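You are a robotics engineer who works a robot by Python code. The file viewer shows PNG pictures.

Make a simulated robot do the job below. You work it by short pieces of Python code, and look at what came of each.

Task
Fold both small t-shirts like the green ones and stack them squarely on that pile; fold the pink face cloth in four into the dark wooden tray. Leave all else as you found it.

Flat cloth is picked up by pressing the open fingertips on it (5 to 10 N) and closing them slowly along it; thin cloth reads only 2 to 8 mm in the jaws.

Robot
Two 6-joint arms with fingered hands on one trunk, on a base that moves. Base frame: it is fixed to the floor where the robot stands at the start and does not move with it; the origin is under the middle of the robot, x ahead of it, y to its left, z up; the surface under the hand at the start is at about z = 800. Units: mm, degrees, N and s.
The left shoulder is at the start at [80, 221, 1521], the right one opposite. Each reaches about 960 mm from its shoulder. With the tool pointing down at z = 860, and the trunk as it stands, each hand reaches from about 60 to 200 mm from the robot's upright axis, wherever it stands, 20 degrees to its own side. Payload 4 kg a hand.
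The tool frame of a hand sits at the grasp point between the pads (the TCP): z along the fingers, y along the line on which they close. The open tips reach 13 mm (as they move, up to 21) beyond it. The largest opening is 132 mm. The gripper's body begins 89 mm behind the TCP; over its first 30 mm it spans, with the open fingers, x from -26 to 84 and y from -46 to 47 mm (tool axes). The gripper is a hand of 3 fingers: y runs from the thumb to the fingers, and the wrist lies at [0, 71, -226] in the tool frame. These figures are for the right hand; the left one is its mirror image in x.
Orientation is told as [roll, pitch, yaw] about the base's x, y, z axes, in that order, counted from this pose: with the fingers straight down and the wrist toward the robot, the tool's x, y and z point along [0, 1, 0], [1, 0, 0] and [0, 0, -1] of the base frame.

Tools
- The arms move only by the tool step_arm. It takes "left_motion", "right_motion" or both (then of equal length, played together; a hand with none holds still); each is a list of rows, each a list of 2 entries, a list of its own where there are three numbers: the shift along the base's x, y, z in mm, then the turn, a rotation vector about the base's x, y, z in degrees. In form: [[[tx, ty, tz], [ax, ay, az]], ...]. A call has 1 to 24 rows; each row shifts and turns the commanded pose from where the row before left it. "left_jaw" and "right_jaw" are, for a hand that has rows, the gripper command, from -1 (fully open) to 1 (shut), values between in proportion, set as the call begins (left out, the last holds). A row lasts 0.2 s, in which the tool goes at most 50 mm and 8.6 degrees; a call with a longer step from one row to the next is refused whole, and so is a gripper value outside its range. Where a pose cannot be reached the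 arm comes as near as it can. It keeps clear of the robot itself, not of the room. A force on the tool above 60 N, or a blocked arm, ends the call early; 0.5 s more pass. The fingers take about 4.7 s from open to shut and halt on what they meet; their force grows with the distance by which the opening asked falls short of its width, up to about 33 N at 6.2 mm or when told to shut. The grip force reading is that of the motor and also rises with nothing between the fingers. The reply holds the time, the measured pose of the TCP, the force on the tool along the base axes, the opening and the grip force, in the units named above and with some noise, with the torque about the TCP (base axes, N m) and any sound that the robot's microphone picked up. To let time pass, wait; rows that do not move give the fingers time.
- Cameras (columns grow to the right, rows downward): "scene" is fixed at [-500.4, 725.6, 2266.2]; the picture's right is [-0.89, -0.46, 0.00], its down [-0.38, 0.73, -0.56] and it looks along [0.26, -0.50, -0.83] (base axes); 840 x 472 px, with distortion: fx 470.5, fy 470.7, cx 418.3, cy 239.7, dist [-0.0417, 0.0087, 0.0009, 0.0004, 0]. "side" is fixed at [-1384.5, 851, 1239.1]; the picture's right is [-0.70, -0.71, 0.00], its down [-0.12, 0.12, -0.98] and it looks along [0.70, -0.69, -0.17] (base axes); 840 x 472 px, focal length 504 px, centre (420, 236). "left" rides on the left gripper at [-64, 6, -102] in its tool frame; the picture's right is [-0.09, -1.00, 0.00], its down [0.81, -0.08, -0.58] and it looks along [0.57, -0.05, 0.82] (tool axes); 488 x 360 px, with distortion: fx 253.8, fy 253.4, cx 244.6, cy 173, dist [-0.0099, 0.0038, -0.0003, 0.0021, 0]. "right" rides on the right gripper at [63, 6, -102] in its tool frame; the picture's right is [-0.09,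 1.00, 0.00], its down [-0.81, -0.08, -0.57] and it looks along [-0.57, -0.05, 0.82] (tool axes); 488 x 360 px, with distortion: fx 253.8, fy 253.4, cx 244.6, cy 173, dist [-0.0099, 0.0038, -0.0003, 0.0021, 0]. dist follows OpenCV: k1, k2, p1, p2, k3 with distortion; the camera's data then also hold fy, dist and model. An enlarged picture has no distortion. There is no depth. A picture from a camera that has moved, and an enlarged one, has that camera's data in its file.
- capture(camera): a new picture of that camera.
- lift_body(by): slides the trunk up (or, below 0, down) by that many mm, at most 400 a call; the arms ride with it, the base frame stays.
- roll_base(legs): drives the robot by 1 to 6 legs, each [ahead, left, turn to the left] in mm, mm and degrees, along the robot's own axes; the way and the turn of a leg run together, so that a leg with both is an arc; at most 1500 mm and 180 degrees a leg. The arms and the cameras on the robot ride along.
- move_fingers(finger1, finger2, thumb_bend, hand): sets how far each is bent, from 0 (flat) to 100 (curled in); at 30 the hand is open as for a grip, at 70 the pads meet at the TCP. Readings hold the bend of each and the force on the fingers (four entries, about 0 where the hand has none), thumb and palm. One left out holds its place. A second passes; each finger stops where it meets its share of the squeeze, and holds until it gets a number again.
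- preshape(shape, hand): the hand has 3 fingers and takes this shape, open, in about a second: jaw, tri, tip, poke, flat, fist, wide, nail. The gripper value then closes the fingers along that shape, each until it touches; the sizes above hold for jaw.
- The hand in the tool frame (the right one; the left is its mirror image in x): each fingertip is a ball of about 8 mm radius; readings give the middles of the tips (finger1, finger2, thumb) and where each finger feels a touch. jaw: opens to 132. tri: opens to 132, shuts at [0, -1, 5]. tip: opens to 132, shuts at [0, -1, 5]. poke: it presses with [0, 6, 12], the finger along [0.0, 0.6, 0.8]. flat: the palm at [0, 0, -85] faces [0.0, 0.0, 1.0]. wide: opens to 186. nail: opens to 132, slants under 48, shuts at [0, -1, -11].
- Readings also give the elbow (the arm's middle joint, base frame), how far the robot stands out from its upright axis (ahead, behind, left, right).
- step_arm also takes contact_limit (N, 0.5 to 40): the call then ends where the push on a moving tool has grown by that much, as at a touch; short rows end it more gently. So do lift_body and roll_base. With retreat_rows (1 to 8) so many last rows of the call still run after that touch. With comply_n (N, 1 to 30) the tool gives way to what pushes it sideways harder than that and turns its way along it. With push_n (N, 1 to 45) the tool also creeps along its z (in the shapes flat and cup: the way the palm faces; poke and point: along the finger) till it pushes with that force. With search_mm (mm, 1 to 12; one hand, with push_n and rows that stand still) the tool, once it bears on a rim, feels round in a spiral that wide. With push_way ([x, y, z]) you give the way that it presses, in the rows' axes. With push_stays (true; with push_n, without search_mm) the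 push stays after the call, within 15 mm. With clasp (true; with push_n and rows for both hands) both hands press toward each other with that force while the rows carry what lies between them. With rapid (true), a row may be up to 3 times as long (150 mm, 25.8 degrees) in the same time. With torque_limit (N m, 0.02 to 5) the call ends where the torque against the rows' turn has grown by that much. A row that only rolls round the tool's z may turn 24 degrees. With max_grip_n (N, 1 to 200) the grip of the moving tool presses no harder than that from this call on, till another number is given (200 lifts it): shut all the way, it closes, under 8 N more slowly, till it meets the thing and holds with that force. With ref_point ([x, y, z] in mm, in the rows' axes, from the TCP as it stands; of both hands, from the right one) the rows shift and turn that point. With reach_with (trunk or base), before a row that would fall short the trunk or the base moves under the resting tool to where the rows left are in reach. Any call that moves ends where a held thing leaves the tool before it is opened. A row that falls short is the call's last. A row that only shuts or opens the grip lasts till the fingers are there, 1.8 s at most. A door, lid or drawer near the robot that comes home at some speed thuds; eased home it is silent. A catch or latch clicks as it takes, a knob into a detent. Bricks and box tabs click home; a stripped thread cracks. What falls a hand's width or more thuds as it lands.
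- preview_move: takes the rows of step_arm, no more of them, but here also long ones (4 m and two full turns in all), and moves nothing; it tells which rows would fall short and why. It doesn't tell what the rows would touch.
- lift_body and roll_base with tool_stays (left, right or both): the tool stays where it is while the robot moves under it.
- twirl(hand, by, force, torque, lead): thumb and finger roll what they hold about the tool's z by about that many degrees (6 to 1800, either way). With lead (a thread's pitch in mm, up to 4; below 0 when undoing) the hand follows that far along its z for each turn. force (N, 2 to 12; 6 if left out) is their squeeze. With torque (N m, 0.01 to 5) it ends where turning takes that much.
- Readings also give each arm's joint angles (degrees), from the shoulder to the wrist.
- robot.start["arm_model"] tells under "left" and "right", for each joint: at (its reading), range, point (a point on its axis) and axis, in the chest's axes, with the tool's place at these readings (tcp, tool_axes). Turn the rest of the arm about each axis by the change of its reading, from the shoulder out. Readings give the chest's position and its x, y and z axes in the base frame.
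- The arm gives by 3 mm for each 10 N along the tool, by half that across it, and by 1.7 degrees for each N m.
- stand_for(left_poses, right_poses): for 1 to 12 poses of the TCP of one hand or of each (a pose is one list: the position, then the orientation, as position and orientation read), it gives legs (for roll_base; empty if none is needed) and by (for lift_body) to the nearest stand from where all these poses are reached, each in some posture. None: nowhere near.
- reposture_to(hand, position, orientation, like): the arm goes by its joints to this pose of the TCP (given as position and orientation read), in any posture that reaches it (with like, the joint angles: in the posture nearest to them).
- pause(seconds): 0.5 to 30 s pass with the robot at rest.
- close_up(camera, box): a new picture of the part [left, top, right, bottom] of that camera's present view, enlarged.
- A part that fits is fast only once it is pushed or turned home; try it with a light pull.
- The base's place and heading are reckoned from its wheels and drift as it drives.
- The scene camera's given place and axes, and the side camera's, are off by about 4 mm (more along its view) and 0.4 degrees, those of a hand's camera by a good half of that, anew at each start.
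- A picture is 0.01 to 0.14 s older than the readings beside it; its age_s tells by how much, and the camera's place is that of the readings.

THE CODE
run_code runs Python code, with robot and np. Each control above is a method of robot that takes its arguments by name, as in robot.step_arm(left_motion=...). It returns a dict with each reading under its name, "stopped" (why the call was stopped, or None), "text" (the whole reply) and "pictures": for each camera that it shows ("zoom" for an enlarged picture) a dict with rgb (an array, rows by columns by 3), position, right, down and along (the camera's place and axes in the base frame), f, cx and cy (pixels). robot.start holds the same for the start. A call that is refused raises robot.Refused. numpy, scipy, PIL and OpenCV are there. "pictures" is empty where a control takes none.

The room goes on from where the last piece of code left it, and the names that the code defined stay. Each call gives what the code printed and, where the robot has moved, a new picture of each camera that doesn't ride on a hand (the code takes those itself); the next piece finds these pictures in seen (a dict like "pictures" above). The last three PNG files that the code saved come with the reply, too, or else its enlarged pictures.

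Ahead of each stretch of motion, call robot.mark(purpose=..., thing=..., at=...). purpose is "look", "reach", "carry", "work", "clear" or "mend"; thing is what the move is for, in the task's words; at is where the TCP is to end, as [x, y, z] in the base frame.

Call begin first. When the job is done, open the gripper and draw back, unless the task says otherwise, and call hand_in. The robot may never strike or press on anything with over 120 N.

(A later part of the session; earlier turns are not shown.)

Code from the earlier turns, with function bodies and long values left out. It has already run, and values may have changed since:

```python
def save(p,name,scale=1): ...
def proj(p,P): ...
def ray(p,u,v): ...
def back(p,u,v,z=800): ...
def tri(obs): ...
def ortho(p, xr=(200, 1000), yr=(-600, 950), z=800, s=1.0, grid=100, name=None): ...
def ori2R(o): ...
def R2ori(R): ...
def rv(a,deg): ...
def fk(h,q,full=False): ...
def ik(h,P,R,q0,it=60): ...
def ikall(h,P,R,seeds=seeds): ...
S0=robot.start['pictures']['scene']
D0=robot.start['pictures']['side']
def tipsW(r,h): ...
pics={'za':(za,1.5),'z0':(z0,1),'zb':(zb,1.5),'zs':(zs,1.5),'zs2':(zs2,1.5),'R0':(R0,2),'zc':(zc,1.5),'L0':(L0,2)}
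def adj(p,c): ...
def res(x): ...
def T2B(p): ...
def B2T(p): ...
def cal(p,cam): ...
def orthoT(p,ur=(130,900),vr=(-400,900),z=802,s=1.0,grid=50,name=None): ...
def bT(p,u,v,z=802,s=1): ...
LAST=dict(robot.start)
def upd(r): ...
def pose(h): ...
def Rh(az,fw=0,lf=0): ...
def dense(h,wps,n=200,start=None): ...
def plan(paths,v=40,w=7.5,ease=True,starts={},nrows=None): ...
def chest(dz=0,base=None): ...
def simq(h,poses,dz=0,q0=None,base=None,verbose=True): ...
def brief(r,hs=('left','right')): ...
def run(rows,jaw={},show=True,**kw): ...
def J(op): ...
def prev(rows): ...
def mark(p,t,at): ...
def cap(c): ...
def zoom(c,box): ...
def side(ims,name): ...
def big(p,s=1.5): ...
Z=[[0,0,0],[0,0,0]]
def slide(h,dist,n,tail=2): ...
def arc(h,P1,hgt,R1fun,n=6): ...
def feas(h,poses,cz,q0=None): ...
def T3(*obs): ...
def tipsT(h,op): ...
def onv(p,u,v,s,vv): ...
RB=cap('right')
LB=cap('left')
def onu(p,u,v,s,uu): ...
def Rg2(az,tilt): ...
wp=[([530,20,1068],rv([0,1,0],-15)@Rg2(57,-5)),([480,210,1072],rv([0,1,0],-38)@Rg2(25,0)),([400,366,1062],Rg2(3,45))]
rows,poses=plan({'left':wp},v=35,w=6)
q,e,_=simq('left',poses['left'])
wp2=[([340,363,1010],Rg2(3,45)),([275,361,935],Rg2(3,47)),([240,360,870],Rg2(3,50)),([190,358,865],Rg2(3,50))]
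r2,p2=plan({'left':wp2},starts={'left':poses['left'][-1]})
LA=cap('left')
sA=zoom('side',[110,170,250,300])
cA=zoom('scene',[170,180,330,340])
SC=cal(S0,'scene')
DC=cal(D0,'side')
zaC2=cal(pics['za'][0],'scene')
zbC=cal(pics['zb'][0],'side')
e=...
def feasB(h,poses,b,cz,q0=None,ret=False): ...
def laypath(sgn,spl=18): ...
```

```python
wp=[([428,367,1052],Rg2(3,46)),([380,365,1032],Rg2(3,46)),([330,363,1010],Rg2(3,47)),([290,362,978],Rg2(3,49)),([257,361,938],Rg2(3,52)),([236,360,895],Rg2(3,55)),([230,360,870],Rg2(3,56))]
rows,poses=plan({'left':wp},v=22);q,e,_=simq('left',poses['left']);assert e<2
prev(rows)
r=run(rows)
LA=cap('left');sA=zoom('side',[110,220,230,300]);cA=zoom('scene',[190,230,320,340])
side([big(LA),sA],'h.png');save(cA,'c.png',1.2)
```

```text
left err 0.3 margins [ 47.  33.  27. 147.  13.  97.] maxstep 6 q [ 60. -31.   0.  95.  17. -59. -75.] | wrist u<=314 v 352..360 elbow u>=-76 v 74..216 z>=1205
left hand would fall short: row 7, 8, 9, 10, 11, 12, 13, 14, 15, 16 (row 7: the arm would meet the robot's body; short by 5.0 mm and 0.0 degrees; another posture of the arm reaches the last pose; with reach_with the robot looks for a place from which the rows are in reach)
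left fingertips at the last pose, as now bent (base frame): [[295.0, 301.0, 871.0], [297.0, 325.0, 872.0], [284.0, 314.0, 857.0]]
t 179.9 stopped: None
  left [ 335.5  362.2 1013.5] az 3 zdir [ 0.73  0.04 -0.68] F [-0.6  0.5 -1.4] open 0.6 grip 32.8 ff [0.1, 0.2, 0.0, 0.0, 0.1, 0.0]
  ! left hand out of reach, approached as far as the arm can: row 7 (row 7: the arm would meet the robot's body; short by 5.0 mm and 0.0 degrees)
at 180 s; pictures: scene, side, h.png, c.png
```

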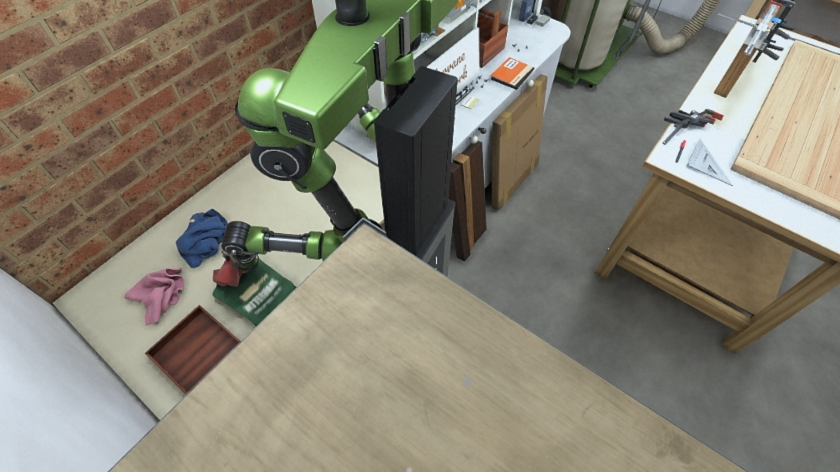

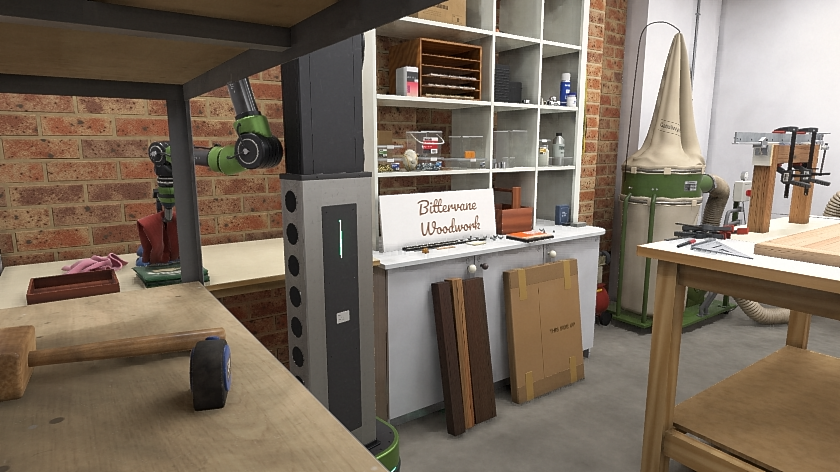

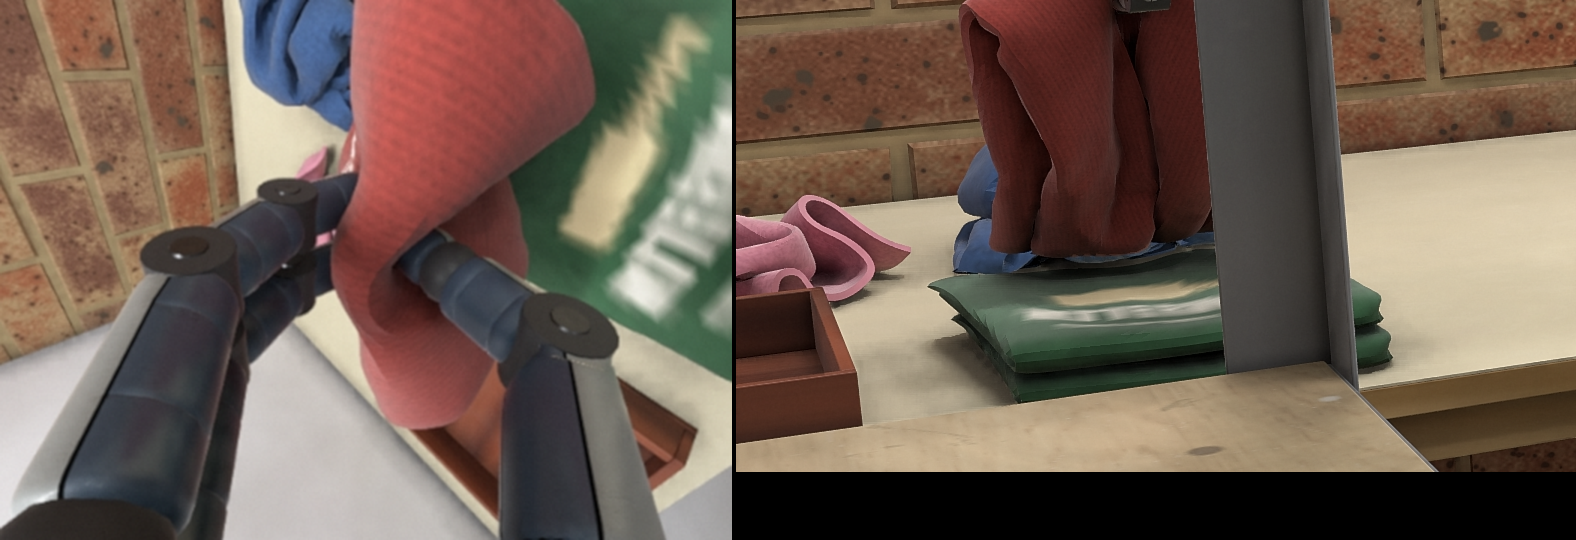

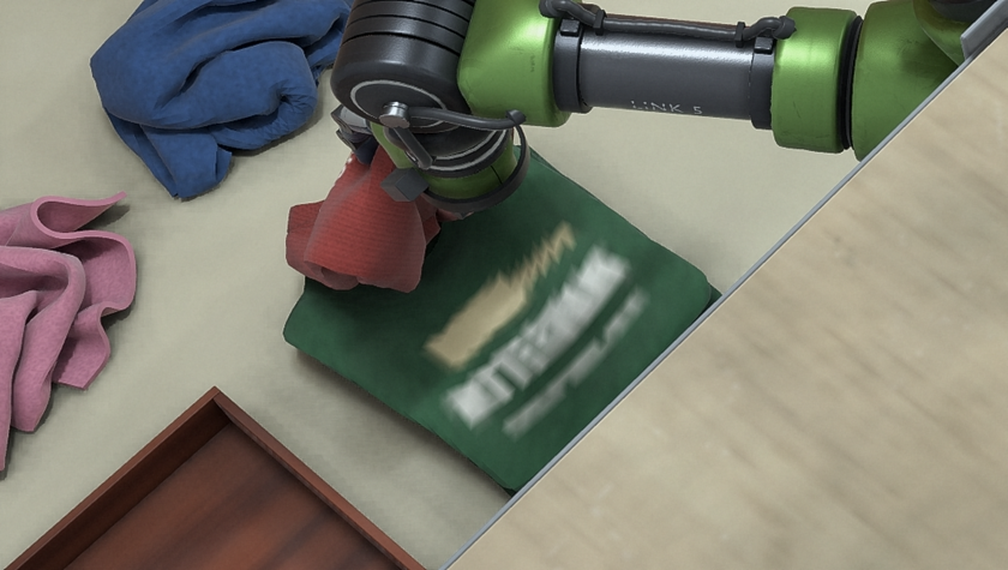

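```python
r=upd(robot.roll_base(legs=[[-195,50,0]],tool_stays='left'));brief(r);print(r['robot x, y, heading'],r['chest position'],r['left_joint angles'])
wp=[([290,362,980],Rg2(3,49)),([257,361,942],Rg2(3,52)),([236,360,900],Rg2(3,55)),([230,360,878],Rg2(3,56))]
rows,poses=plan({'left':wp},v=22);q,e,_=simq('left',poses['left'])
prev(rows)
sA=zoom('side',[110,220,230,300]);cA=zoom('scene',[190,230,320,340])
side([cA,sA],'h.png')
```

```text
t 184.7 stopped: None
  left [ 332.5  364.4 1013.5] az 4 zdir [ 0.73  0.04 -0.68] F [-1.1  0.4 -1.3] open 0.6 grip 33.5 ff [0.0, 0.0, 0.1, 0.0, 0.0, 0.0]
  right [ 288.4 -277.  1089.4] az 149 zdir [ 0.  0. -1.] F [0.2 0.2 0.4] open 71.8 grip 0.1 ff [0.1, 0.0, 0.1, 0.0, 0.1, 0.0]
[-195.2, 51.5, 0.2] [-194.3, 50.2, 1580.1] [6.2, 1.7, 0.0, 96.9, 1.9, -91.6, -12.9]
left err 0.3 margins [ 94.  53.  50. 158.  25. 149.] maxstep 5 q [ 13. -12.   0.  84.   6. -57. -23.] | wrist u<=204 v 352..357 elbow u>=-206 v 228..258 z>=1203
every row is in reach
left fingertips at the last pose, as now bent (base frame): [[295.0, 302.0, 879.0], [297.0, 326.0, 880.0], [284.0, 315.0, 865.0]]
at 185 s; pictures: scene, side, h.png
```

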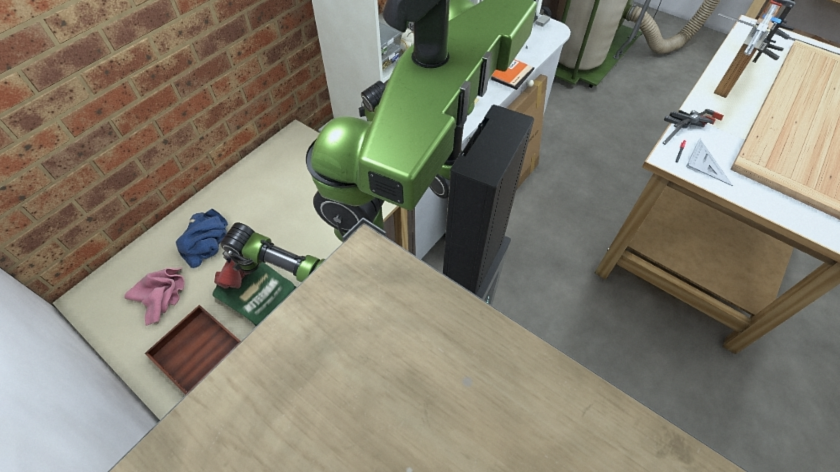

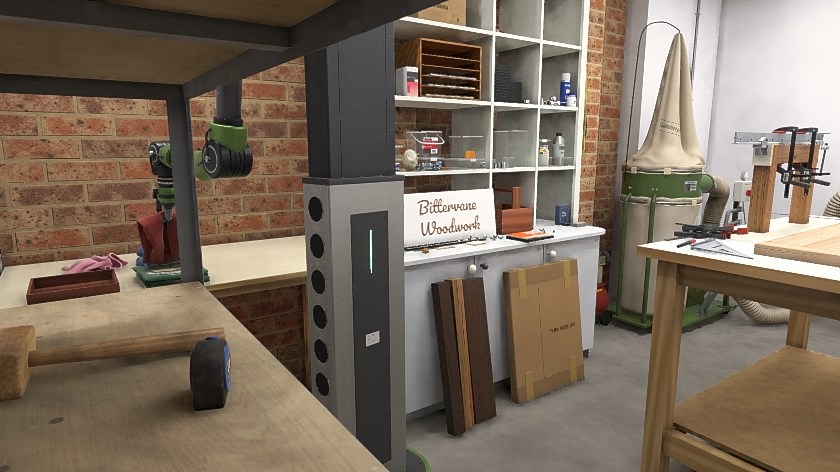

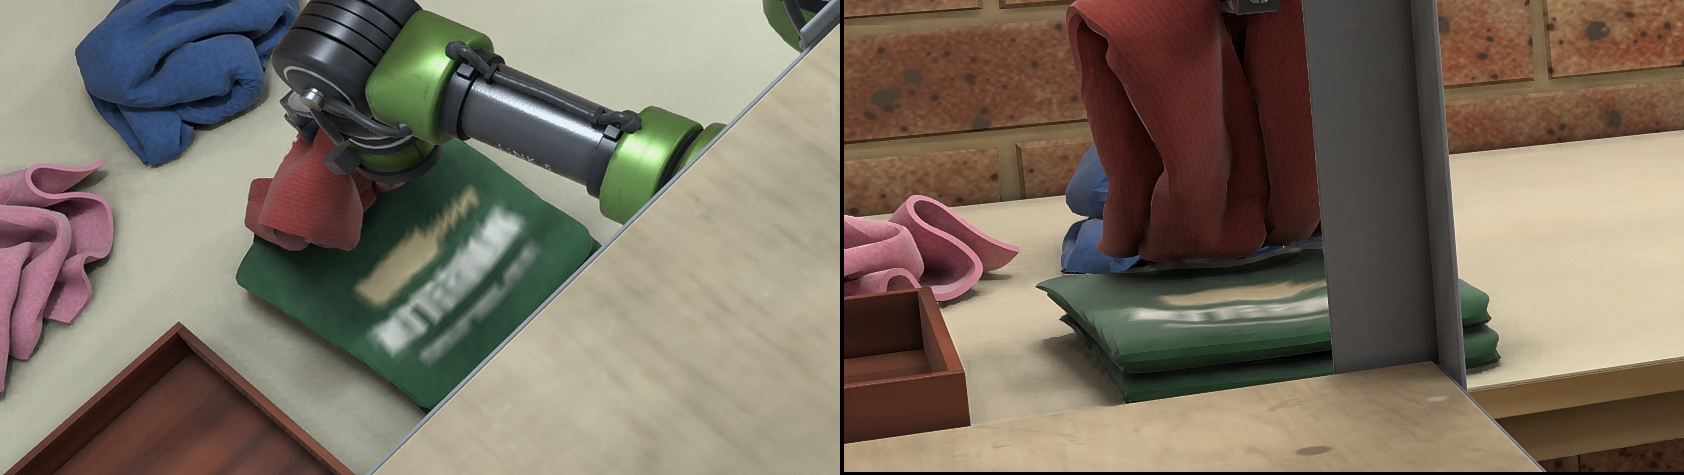

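```python
r=run(rows)
LA=cap('left');sA=zoom('side',[110,220,230,300]);cA=zoom('scene',[190,230,320,340])
side([big(LA),sA],'h.png');side([cA,orthoT(cA,(150,480),(220,520),z=868,s=1.6)],'c.png')
```

```text
t 187.7 stopped: None
  left [230.  359.9 879. ] az 3 zdir [ 0.83  0.04 -0.56] F [-1.3  0.4  0. ] open 0.8 grip 33.1 ff [0.0, 0.0, 0.2, 0.1, 0.1, 0.1]
at 188 s; pictures: scene, side, h.png, c.png
```

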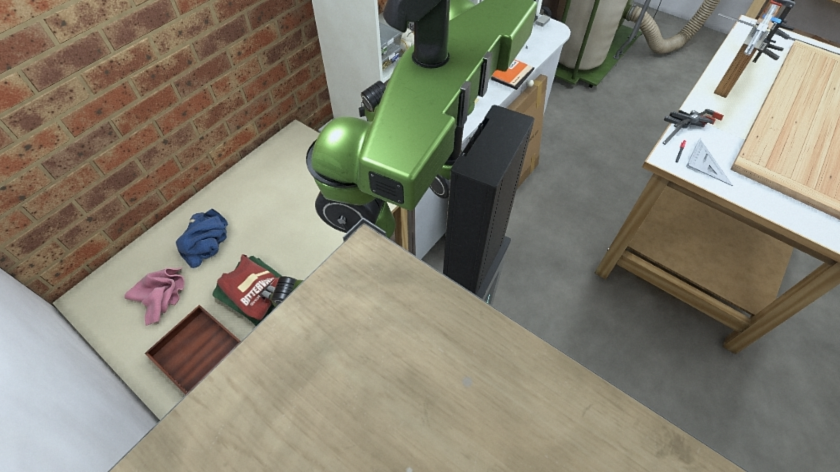

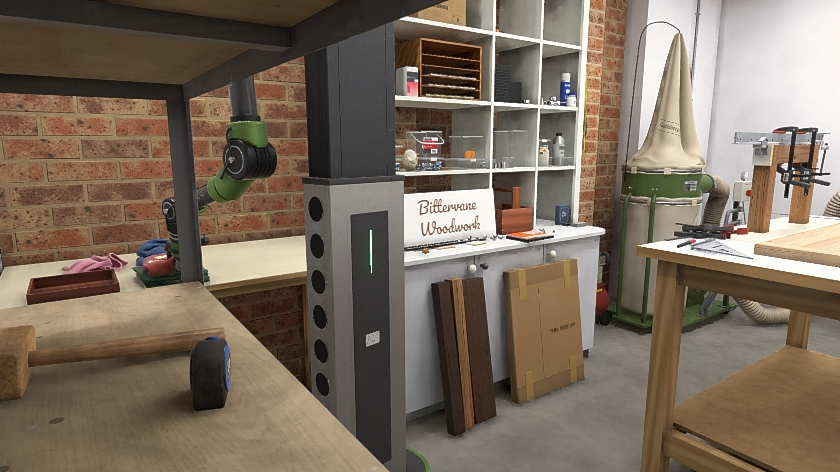

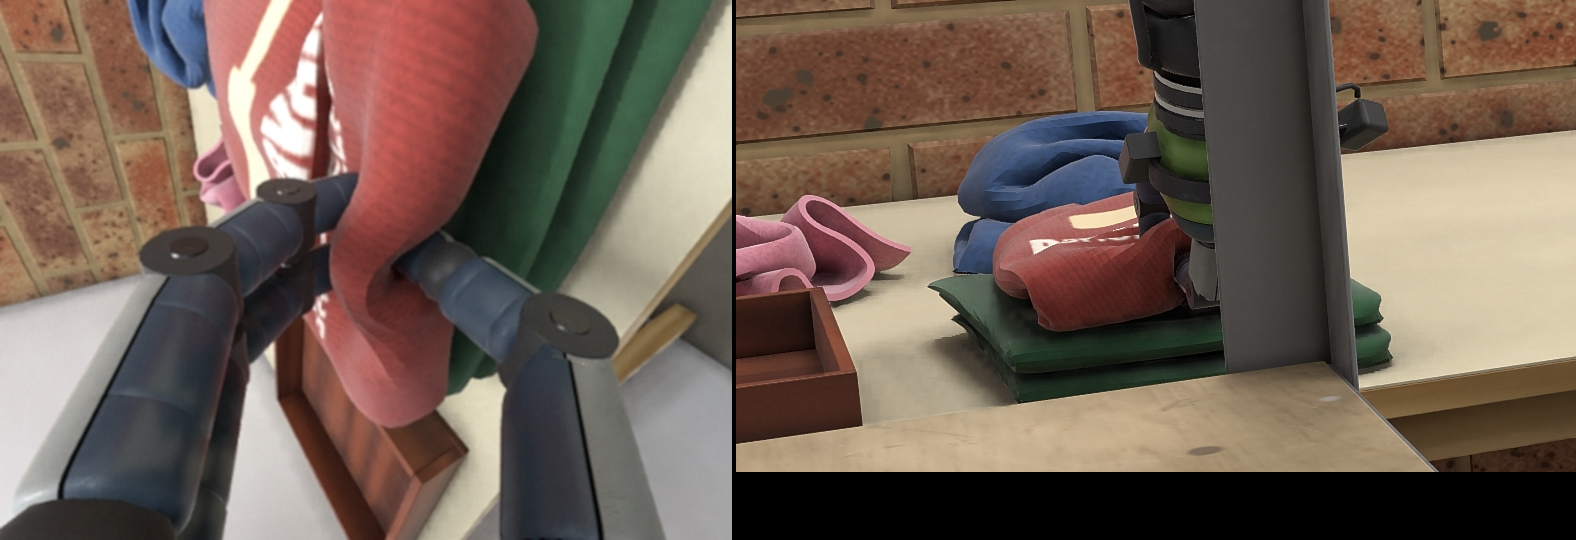

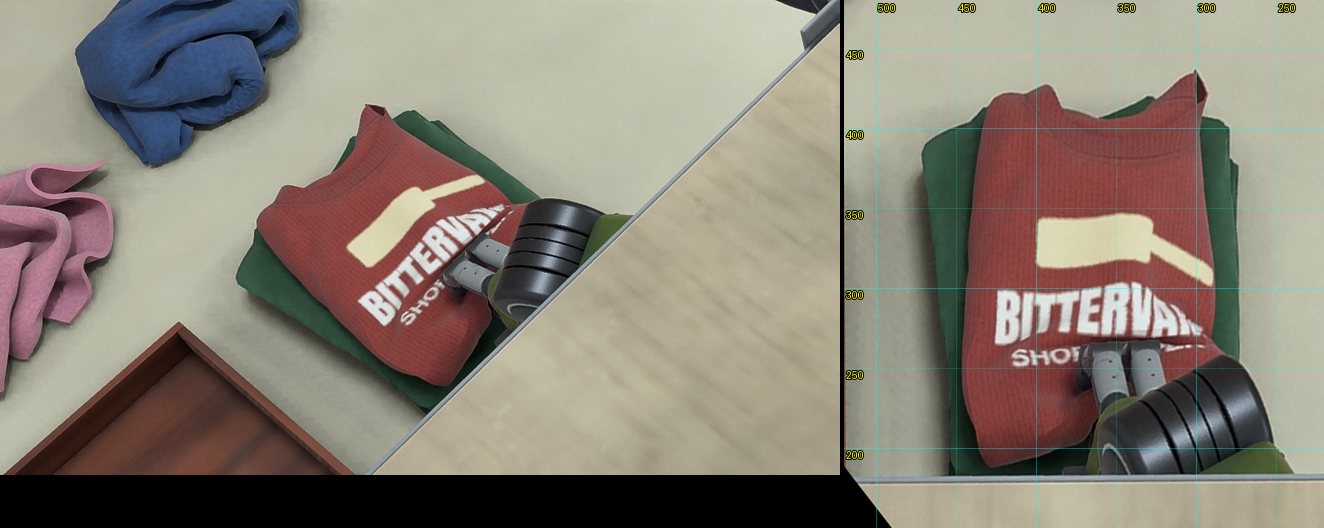

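```python
def Rsp(sgn,t,spl=16): return rv([0,0,1],-sgn*spl)@Rg2(3,t)
pl={'left':[([190,358,876],Rg2(3,60)),([125,365,876],Rg2(3,66)),([105,425,872],Rsp(1,70)),([110,422,868],Rsp(1,70)),([188,412,868],Rsp(1,70)),([260,420,960],Rsp(1,60)),([405,428,1075],Rsp(1,52))],
    'right':[([290,-150,1060],rv([0,1,0],-15)@Rg2(120,0)),([230,50,980],rv([0,1,0],-45)@Rg2(60,0)),([105,240,885],Rsp(-1,68)),([110,280,868],Rsp(-1,70)),([188,296,868],Rsp(-1,70)),([260,296,960],Rsp(-1,60)),([405,300,1075],Rsp(-1,52))]}
rows,poses=plan(pl,v=45,w=8)
for h in rows:simq(h,poses[h])
print(len(rows['left']));prev(rows)
```

```text
left err 0.4 margins [ 49.  41.  55. 130.  22.  75.] maxstep 11 q [ 16.  17.   0.  85.   7. -93. -38.] | wrist u<=274 v 349..467 elbow u>=-259 v 153..309 z>=1203
right err 0.5 margins [ 30.  54.  24. 117.   7.  19.] maxstep 19 q [-40.  32.   0.  61.  -6. -84.  32.] | wrist u<=278 v -223..256 elbow u>=-124 v -208..0 z>=1203
33
every row is in reach
left fingertips at the last pose, as now bent (base frame): [[476.0, 337.0, 1075.0], [485.0, 359.0, 1075.0], [468.0, 353.0, 1062.0]]
right fingertips at the last pose, as now bent (base frame): [[480.0, 241.0, 1106.0], [483.0, 217.0, 1106.0], [427.0, 220.0, 1037.0]]
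at 188 s; pictures: scene, side
```

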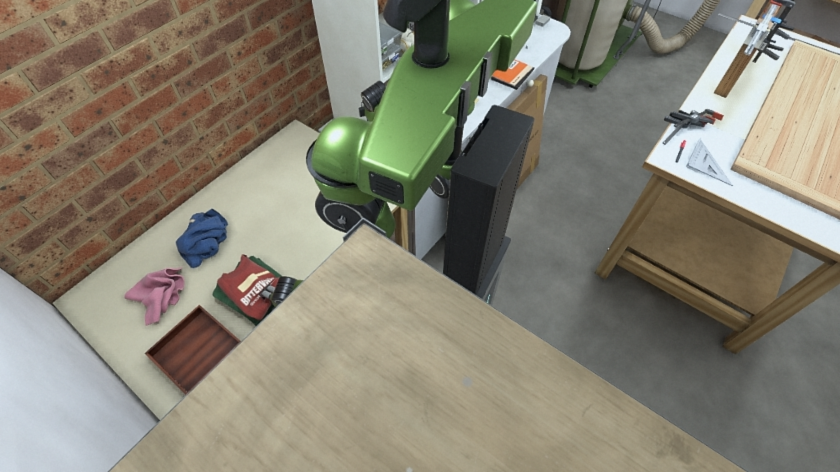

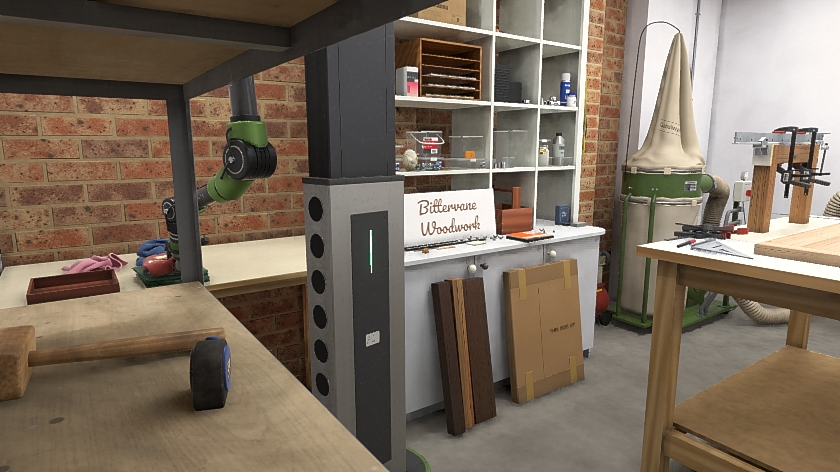

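```python
mark('mend','red t-shirt',[188,412,868])
pl={'left':[([212,359,877],Rg2(3,58)),([194,358,875],Rg2(3,61))],'right':[([290,-210,1075],rv([0,1,0],-8)@Rg2(135,0)),([288,-140,1055],rv([0,1,0],-17)@Rg2(116,0))]}
rows,poses=plan(pl,v=40,w=7);e=[simq(h,poses[h])[1] for h in rows];assert max(e)<2
r=run(rows,show=False)
pl={'left':[([194,358,875],Rg2(3,61)),([130,360,877],Rg2(3,66)),([105,410,874],Rsp(1,69)),([108,422,870],Rsp(1,70))],
    'right':[([255,-20,1005],rv([0,1,0],-38)@Rg2(72,0)),([190,110,940],rv([0,1,0],-56)@Rg2(42,0)),([115,230,885],Rsp(-1,68)),([108,278,870],Rsp(-1,70))]}
rows,poses=plan(pl,v=40,w=7);e=[simq(h,poses[h])[1] for h in rows];assert max(e)<2
r=run(rows,jaw={'left':J(60),'right':J(60)})
LA=cap('left');RA=cap('right');sA=zoom('side',[110,220,230,300]);cA=zoom('scene',[190,230,320,340])
side([big(LA),big(RA)],'h.png');side([sA,orthoT(cA,(150,480),(220,520),z=868,s=1.5)],'c.png')
```

```text
left err 0.2 margins [ 89.  48.  62. 153.  59. 141.] maxstep 1 q [ 18. -18.   0.  85.  11. -49. -31.] | wrist u<=77 v 349..352 elbow u>=-235 v 208..226 z>=1206
right err 0.0 margins [ 90.  54.  25. 118.  28.  18.] maxstep 12 q [-12. -12.   0. 117. -46. -87. -94.] | wrist u<=223 v -223..-76 elbow u>=-125 v -203..-187 z>=1203
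left err 0.4 margins [ 50.  41.  59. 130.  53.  75.] maxstep 10 q [ 57. -13.   0.  75.  34. -61. -97.] | wrist u<=31 v 348..464 elbow u>=-261 v 154..209 z>=1206
right err 0.4 margins [ 30.  54.  30. 116.   8.  82.] maxstep 13 q [-77.  16.   0.  42. -36. -52.  90.] | wrist u<=190 v -70..216 elbow u>=-122 v -210..-50 z>=1203
t 194.4 stopped: None
  left [107.5 422.7 869.9] az -13 zdir [ 0.91 -0.22 -0.34] F [-1.4  0.4 -2. ] open 60.8 grip 0.0 ff [0.0, 0.0, 0.1, 0.0, 0.0, 0.2]
  right [107.3 279.  869.4] az 19 zdir [ 0.89  0.3  -0.34] F [ 0.4 -0.4 -0.1] open 59.1 grip 0.1 ff [0.0, 0.0, 0.0, 0.2, 0.0, 0.0]
at 194 s; pictures: scene, side, h.png, c.png
```

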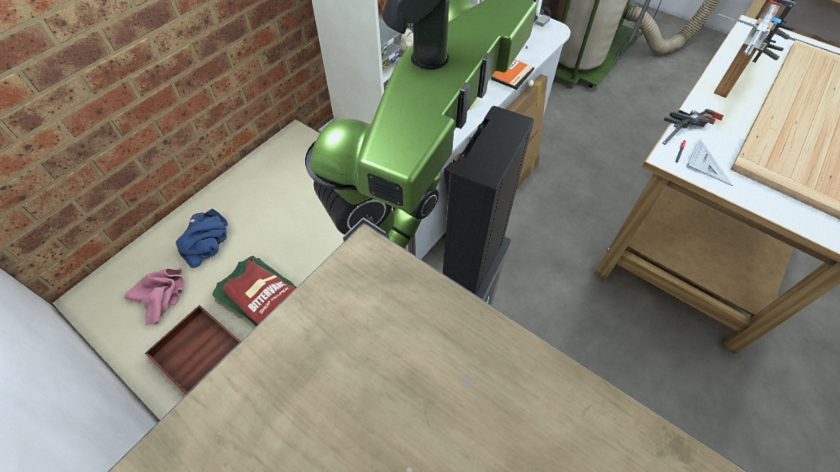

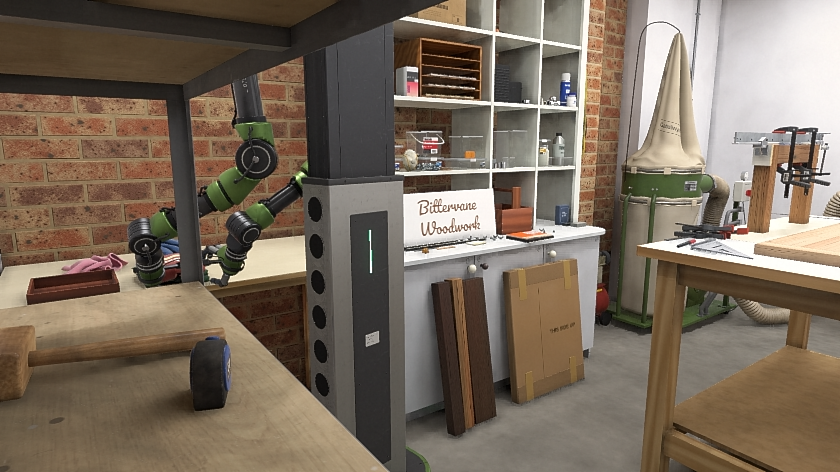

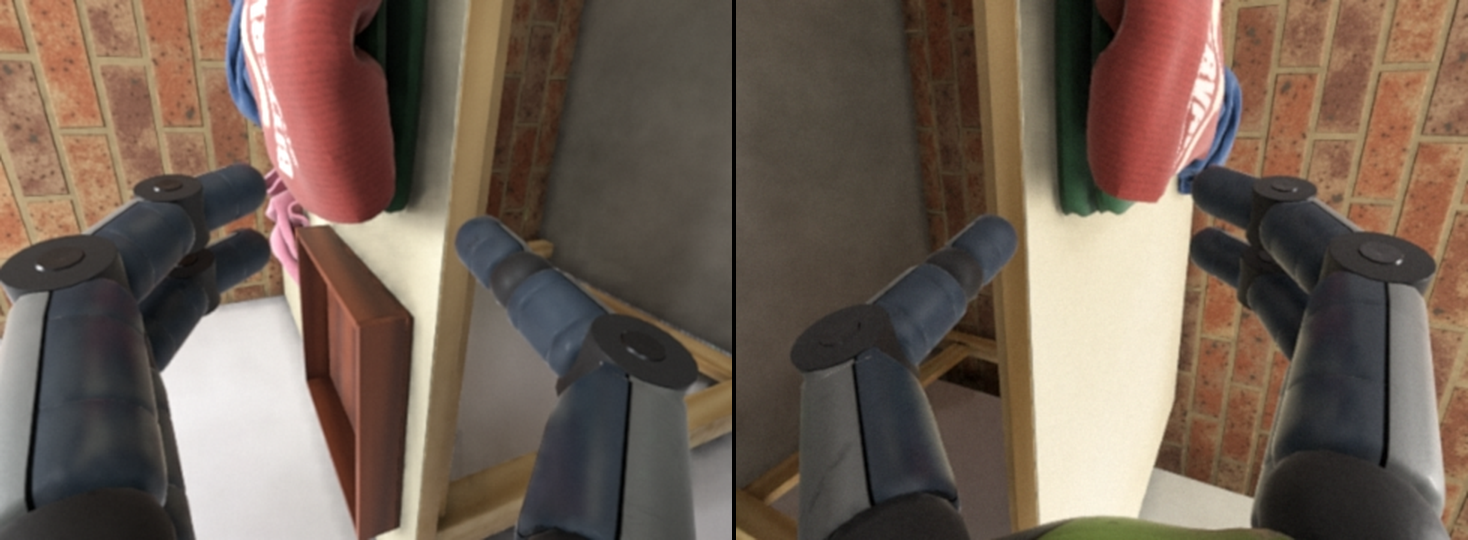

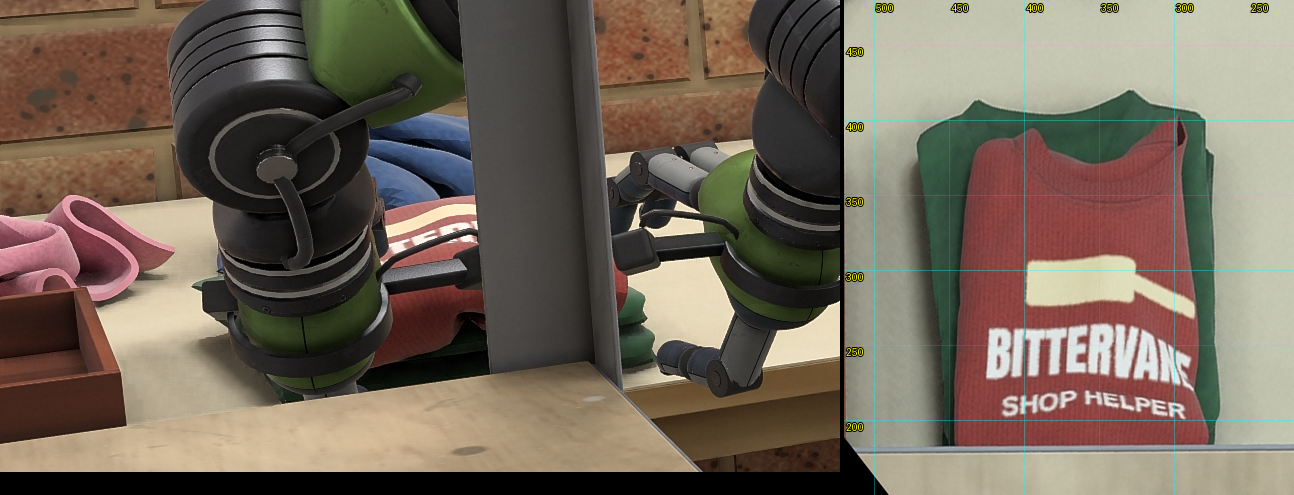

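```python
print('dent',T3((LA,357,50,1.5),(RA,1114-736,36,1.5)))
for uu in(155,165,175):
    print(uu,'L end',onu(LA,355,221,1.5,uu),'L bottom',onu(LA,394,165,1.5,uu),'R end',onu(RA,1130-736,201,1.5,uu),'R bottom',onu(RA,1089-736,130,1.5,uu))
print('green L',onu(LA,408,205,1.5,203),'green R',onu(RA,1065-736,213,1.5,203),'table edge',onu(LA,447,220,1.5,171),onu(RA,1028-736,270,1.5,171))
print('top L',onu(LA,290,160,1.5,215),'top R',onu(RA,1190-736,150,1.5,215))
```

```text
dent (array([202.4, 359.8, 837.7]), [[2.9, -0.0], [2.9, -0.0]])
155 L end [155.  432.3 857.6] L bottom [155.  408.8 839.7] R end [155.  284.6 861.7] R bottom [155.  313.5 842.2]
165 L end [165.  435.5 854.2] L bottom [165.  410.4 835. ] R end [165.  283.  858.7] R bottom [165.  313.7 838. ]
175 L end [175.  438.7 850.7] L bottom [175.  412.1 830.4] R end [175.  281.4 855.7] R bottom [175.  313.9 833.7]
green L [203.  441.  807.2] green R [203.  266.6 806.7] table edge [171.  442.1 799.7] [171.  239.1 799.2]
top L [215.  413.2 874.3] top R [215.  305.2 876.4]
at 194 s; pictures: none, as the robot has not moved
```

```python
pl={'left':[([140,421,859],Rsp(1,70)),([185,415,857],Rsp(1,70))],'right':[([140,294,859],Rsp(-1,70)),([185,303,857],Rsp(-1,70))]}
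rows,poses=plan(pl,v=16);e=[simq(h,poses[h])[1] for h in rows];assert max(e)<2
r=run(rows)
LA=cap('left');RA=cap('right')
r=run({'left':[Z]*6,'right':[Z]*6},jaw={'left':1,'right':1})
LB=cap('left');RB=cap('right')
side([LA,RA,LB,RB],'h.png')
```

```text
left err 0.5 margins [ 51.  53.  65. 129.  54.  76.] maxstep 3 q [ 41.  -7.   0.  67.  35. -52. -84.] | wrist u<=1 v 457..465 elbow u>=-185 v 206..240 z>=1203
right err 9.0 margins [ 30.  83.  10. 118.  65.  75.] maxstep 8 q [-67.  29.   0.  17. -42. -38.  90.] | wrist u<=6 v 222..237 elbow u>=-80 v -39..34 z>=1234
Traceback (most recent call last):
  File "code81", line 3, in <module>
    rows,poses=plan(pl,v=16);e=[simq(h,poses[h])[1] for h in rows];assert max(e)<2
                                                                          ^^^^^^^^
AssertionError
at 194 s; pictures: none, as the robot has not moved
```

```python
pl2={'left':pl['left']+[([260,420,960],Rsp(1,60)),([405,428,1075],Rsp(1,54))],'right':pl['right']+[([260,300,960],Rsp(-1,60)),([405,302,1075],Rsp(-1,54))]}
r2,p2=plan(pl2);o=[simq(h,p2[h],dz=-45) for h in r2];assert max(x[1] for x in o)<2
r=upd(robot.lift_body(by=-45,tool_stays='both'));brief(r);print(r['chest position'])
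rows,poses=plan(pl,v=16);e=[simq(h,poses[h])[1] for h in rows];assert max(e)<2
r=run(rows)
LA=cap('left');RA=cap('right')
r=run({'left':[Z]*6,'right':[Z]*6},jaw={'left':1,'right':1})
LB=cap('left');RB=cap('right')
side([LA,RA,LB,RB],'h.png')
```

```text
left err 0.1 margins [ 54.  51.  48. 132.  17.  83.] maxstep 10 q [ 16.  17.   0.  92.   9. -98. -37.] | wrist u<=267 v 456..464 elbow u>=-195 v 190..312 z>=1158
right err 0.2 margins [ 32.  78.  44. 131.  26.  90.] maxstep 12 q [-41.  32.   0.  69.  -7. -89.  31.] | wrist u<=271 v 227..256 elbow u>=-78 v -69..-9 z>=1177
t 195.7 stopped: None
  left [107.5 422.9 870.3] az -13 zdir [ 0.91 -0.21 -0.35] F [-1.3  0.3 -1.9] open 60.8 grip 0.0 ff [0.0, 0.1, 0.0, 0.1, 0.0, 0.1]
  right [106.7 279.3 870.1] az 19 zdir [ 0.89  0.3  -0.34] F [ 0.2 -0.3 -0.3] open 59.1 grip 0.1 ff [0.1, 0.1, 0.0, 0.0, 0.1, 0.0]
[-196.0, 51.9, 1535.7]
left err 0.5 margins [ 51.  50.  61. 132.  48.  81.] maxstep 3 q [ 41. -11.   0.  80.  32. -59. -79.] | wrist u<=1 v 457..465 elbow u>=-194 v 184..219 z>=1160
right err 0.5 margins [ 30.  77.  42. 131.  55.  89.] maxstep 3 q [-67.  18.   0.  44. -33. -51.  77.] | wrist u<=7 v 221..241 elbow u>=-82 v -80..-36 z>=1175
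t 198.3 stopped: None
  left [185.  415.9 856.8] az -12 zdir [ 0.92 -0.21 -0.34] F [-2.1  0.4 -2.2] open 60.8 grip 0.1 ff [0.1, 0.0, 0.1, 0.0, 0.0, 0.0]
  right [185.8 301.4 856.6] az 19 zdir [ 0.89  0.31 -0.34] F [-0.  -0.3 -0.2] open 59.1 grip 0.2 ff [0.1, 0.0, 0.1, 0.0, 0.0, 0.0]
t 203.2 stopped: None
  left [185.3 415.1 857.2] az -12 zdir [ 0.92 -0.21 -0.34] F [-2.  -0.2 -1.5] open 0.3 grip 33.1 ff [0.0, 0.0, 0.0, 0.0, 0.1, 0.1]
  right [186.  301.5 856.7] az 19 zdir [ 0.89  0.31 -0.34] F [-0.1 -0.5 -0.4] open 0.0 grip 33.1 ff [0.0, 0.0, 0.0, 0.0, 0.0, 0.1]
at 203 s; pictures: scene, side, h.png
```

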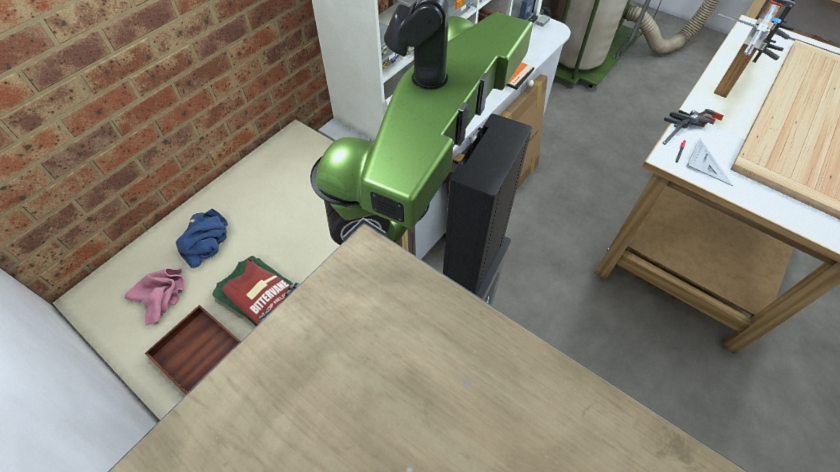

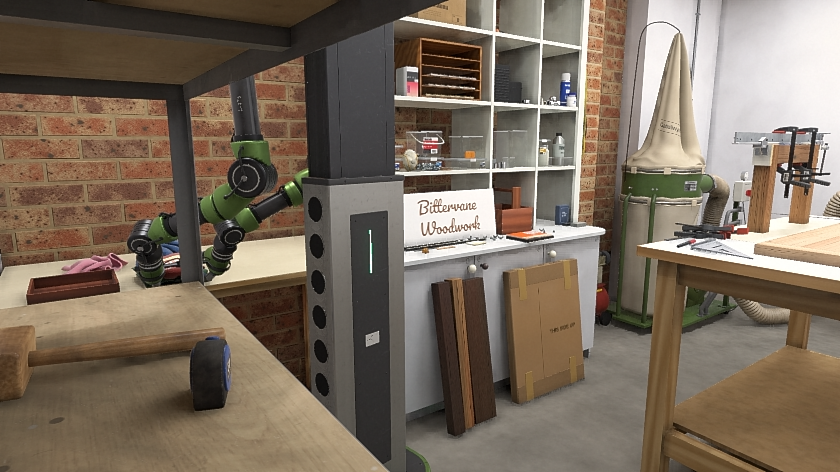

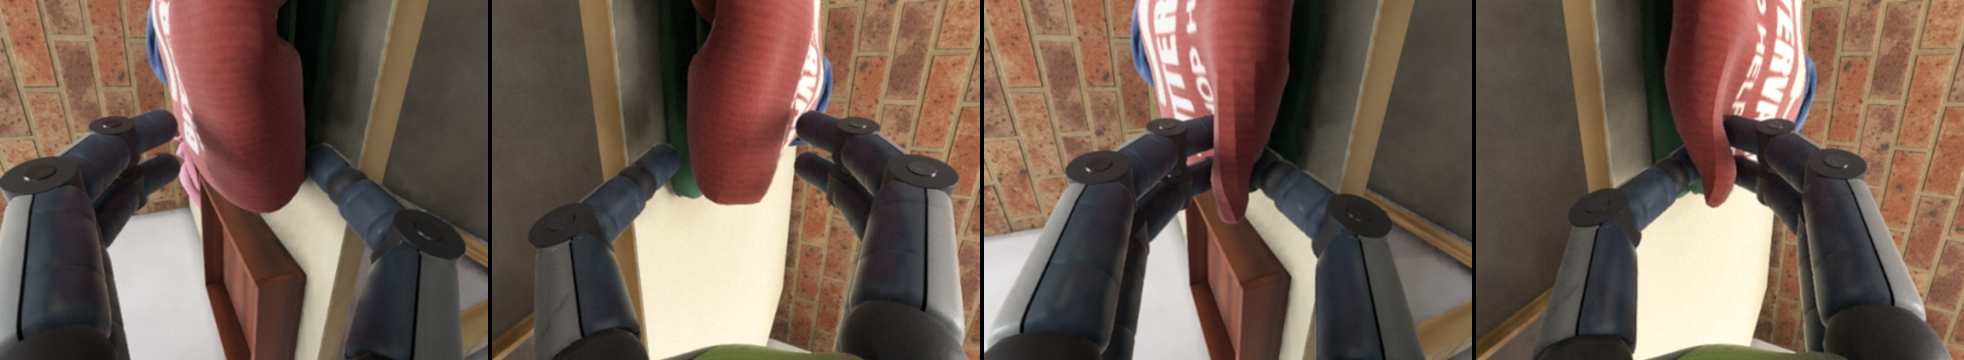

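```python
import time, inspect
for h in ('left','right'):
    P,R=pose(h); print(h,np.round(P,1),np.round(R,2).tolist())
p=zoom('scene',[190,230,320,340]); save(p,'a.png',1)
p=zoom('side',[110,170,250,300]); save(p,'b.png',1)
```

```text
left [185.3 415.1 857.2] [[0.22, 0.33, 0.92], [0.98, -0.07, -0.21], [-0.0, 0.94, -0.34]]
right [186.  301.5 856.7] [[-0.33, 0.32, 0.89], [0.94, 0.11, 0.31], [0.0, 0.94, -0.34]]
at 206 s; pictures: a.png, b.png
```

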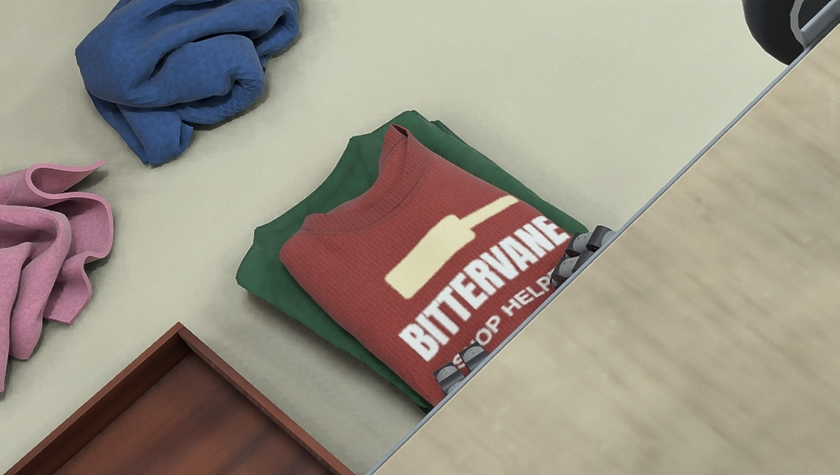

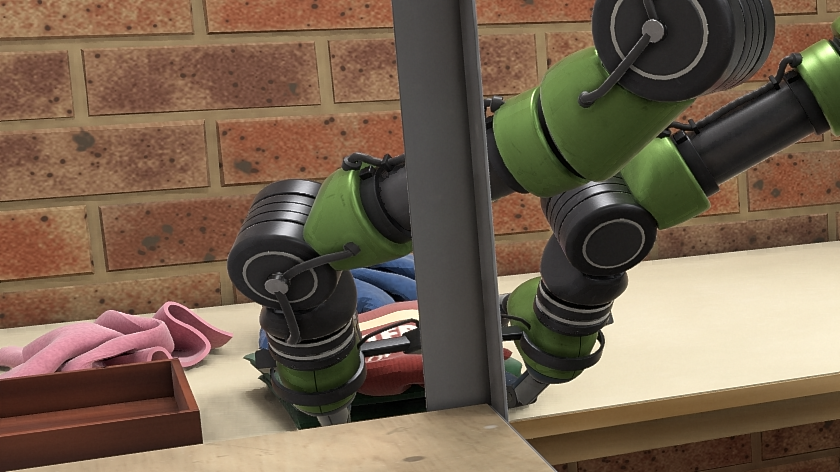

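```python
paths={'left':[((260,418,960),Rsp(1,60)),((405,426,1075),Rsp(1,54))],'right':[((260,300,960),Rsp(-1,60)),((405,303,1075),Rsp(-1,54))]}
rows,poses=plan(paths,v=28)
for h in rows: simq(h,poses[h])
prev(rows)
mark('work','red t-shirt',(405,365,1075))
run(rows)
p=zoom('side',[110,170,250,300]); save(p,'a.png',1)
p=zoom('scene',[190,200,340,340]); save(p,'b.png',1)
side([big(cap('left')),big(cap('right'))],'c.png')
```

```text
left err 0.3 margins [ 67.  55.  47. 134.  17.  97.] maxstep 7 q [ 16.  17.   0.  92.   9. -98. -37.] | wrist u<=267 v 454..457 elbow u>=-191 v 219..311 z>=1159
right err 0.3 margins [ 41.  80.  48. 134.  26.  99.] maxstep 8 q [-41.  32.   0.  69.  -7. -89.  31.] | wrist u<=271 v 240..256 elbow u>=-53 v -66..-9 z>=1182
every row is in reach
left fingertips at the last pose, as now bent (base frame): [[478.0, 334.0, 1078.0], [485.0, 357.0, 1076.0], [469.0, 350.0, 1062.0]]
right fingertips at the last pose, as now bent (base frame): [[459.0, 241.0, 1078.0], [463.0, 218.0, 1078.0], [449.0, 228.0, 1063.0]]
t 211.4 stopped: None
  left [ 405.   425.7 1074.3] az -14 zdir [ 0.79 -0.18 -0.59] F [-0.9 -0.8 -2.1] open 0.4 grip 33.3 ff [0.1, 0.0, 0.1, 0.0, 0.0, 0.0]
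  right [ 405.5  303.4 1074.2] az 19 zdir [ 0.76  0.26 -0.59] F [ 0.3  0.8 -0.4] open 0.0 grip 32.8 ff [0.0, 0.1, 0.0, 0.1, 0.0, 0.0]
at 212 s; pictures: scene, side, a.png, b.png, c.png
```

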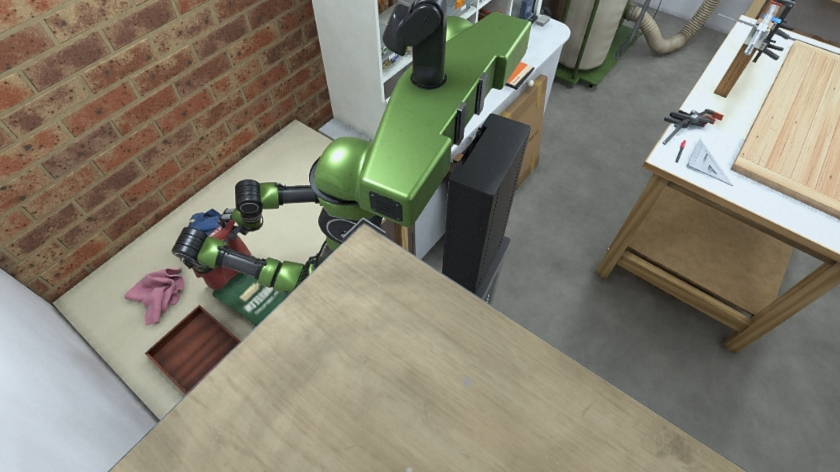

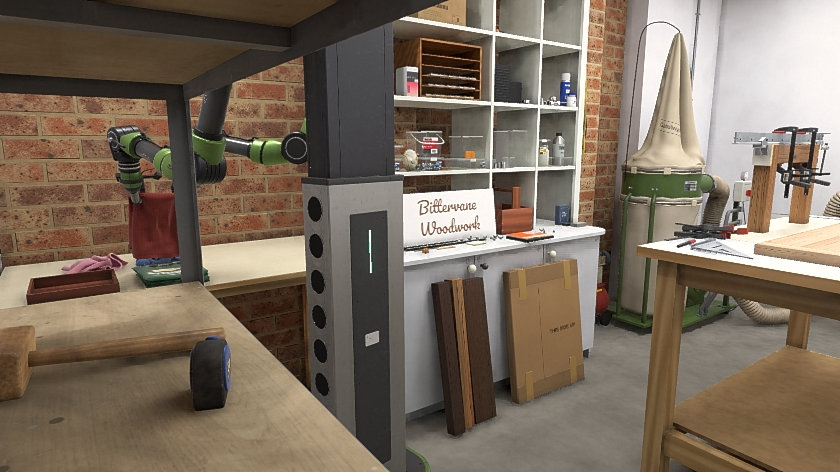

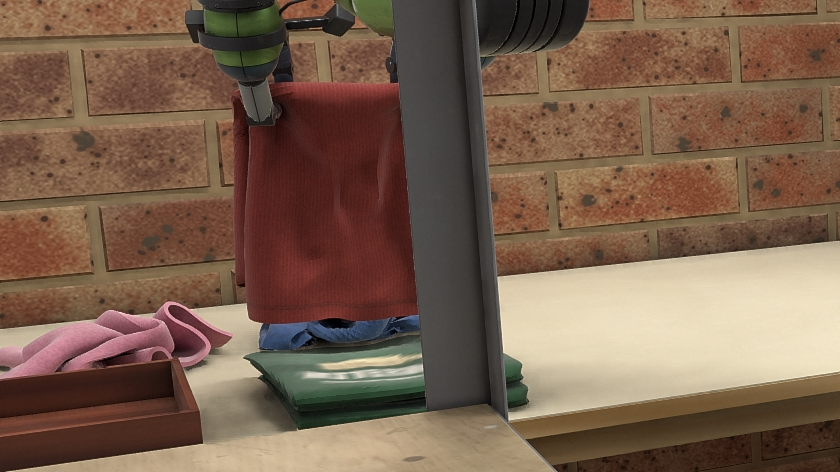

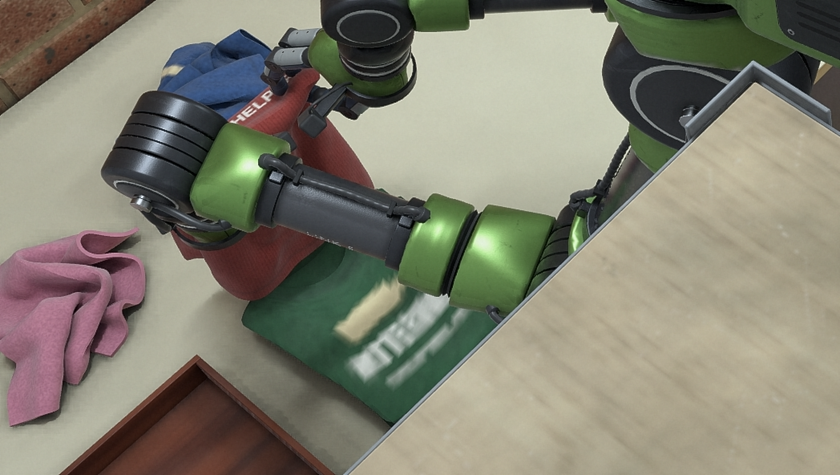

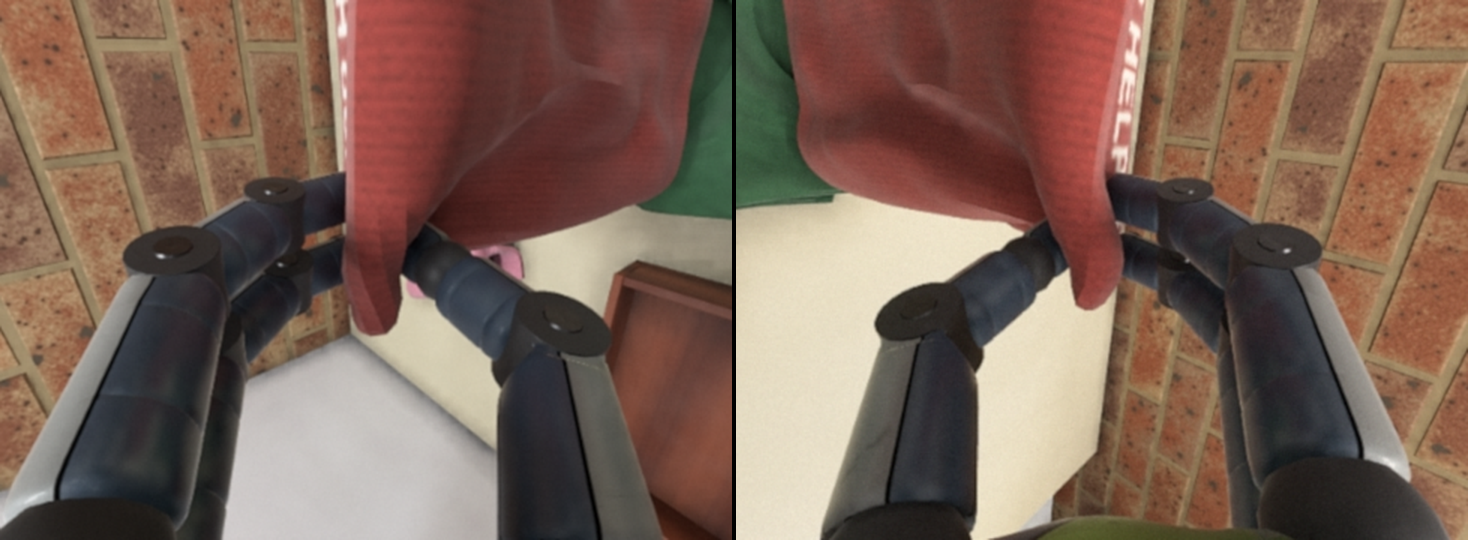

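```python
ps=zoom('side',[110,170,250,300]); pc=zoom('scene',[190,200,340,340])
print(T3((ps,249,319,1),(pc,250,300,1)))
pl=cap('left');pr=cap('right')
print(T3((ps,249,319,1),(pl,668,190,1.5)))
for u in (400,430,460): print(u,onu(ps,249,319,1,u),onu(ps,415,316,1,u),onu(ps,236,286,1,u))
print(T3((ps,236,284,1),(pc,178,250,1)))
a=zoom('side',[125,220,195,280]); save(a,'a.png')
b=zoom('scene',[190,245,280,305]); save(b,'b.png')
```

```text
(array([398.4, 455.4, 871.6]), [[6.2, -1.0], [-4.2, 3.6]])
(array([389. , 453.8, 870.9]), [[9.3, 1.4], [-4.4, 8.4]])
400 [400.  460.4 870.9] [400.  320.9 856. ] [400.  468.1 903. ]
430 [430.  458.3 865.1] [430.  316.5 850. ] [430.  466.  897.7]
460 [460.  456.1 859.3] [460.  312.2 844. ] [460.  464.  892.4]
(array([489.8, 461.2, 889.1]), [[0.6, 0.0], [-0.5, 0.4]])
at 215 s; pictures: a.png, b.png
```

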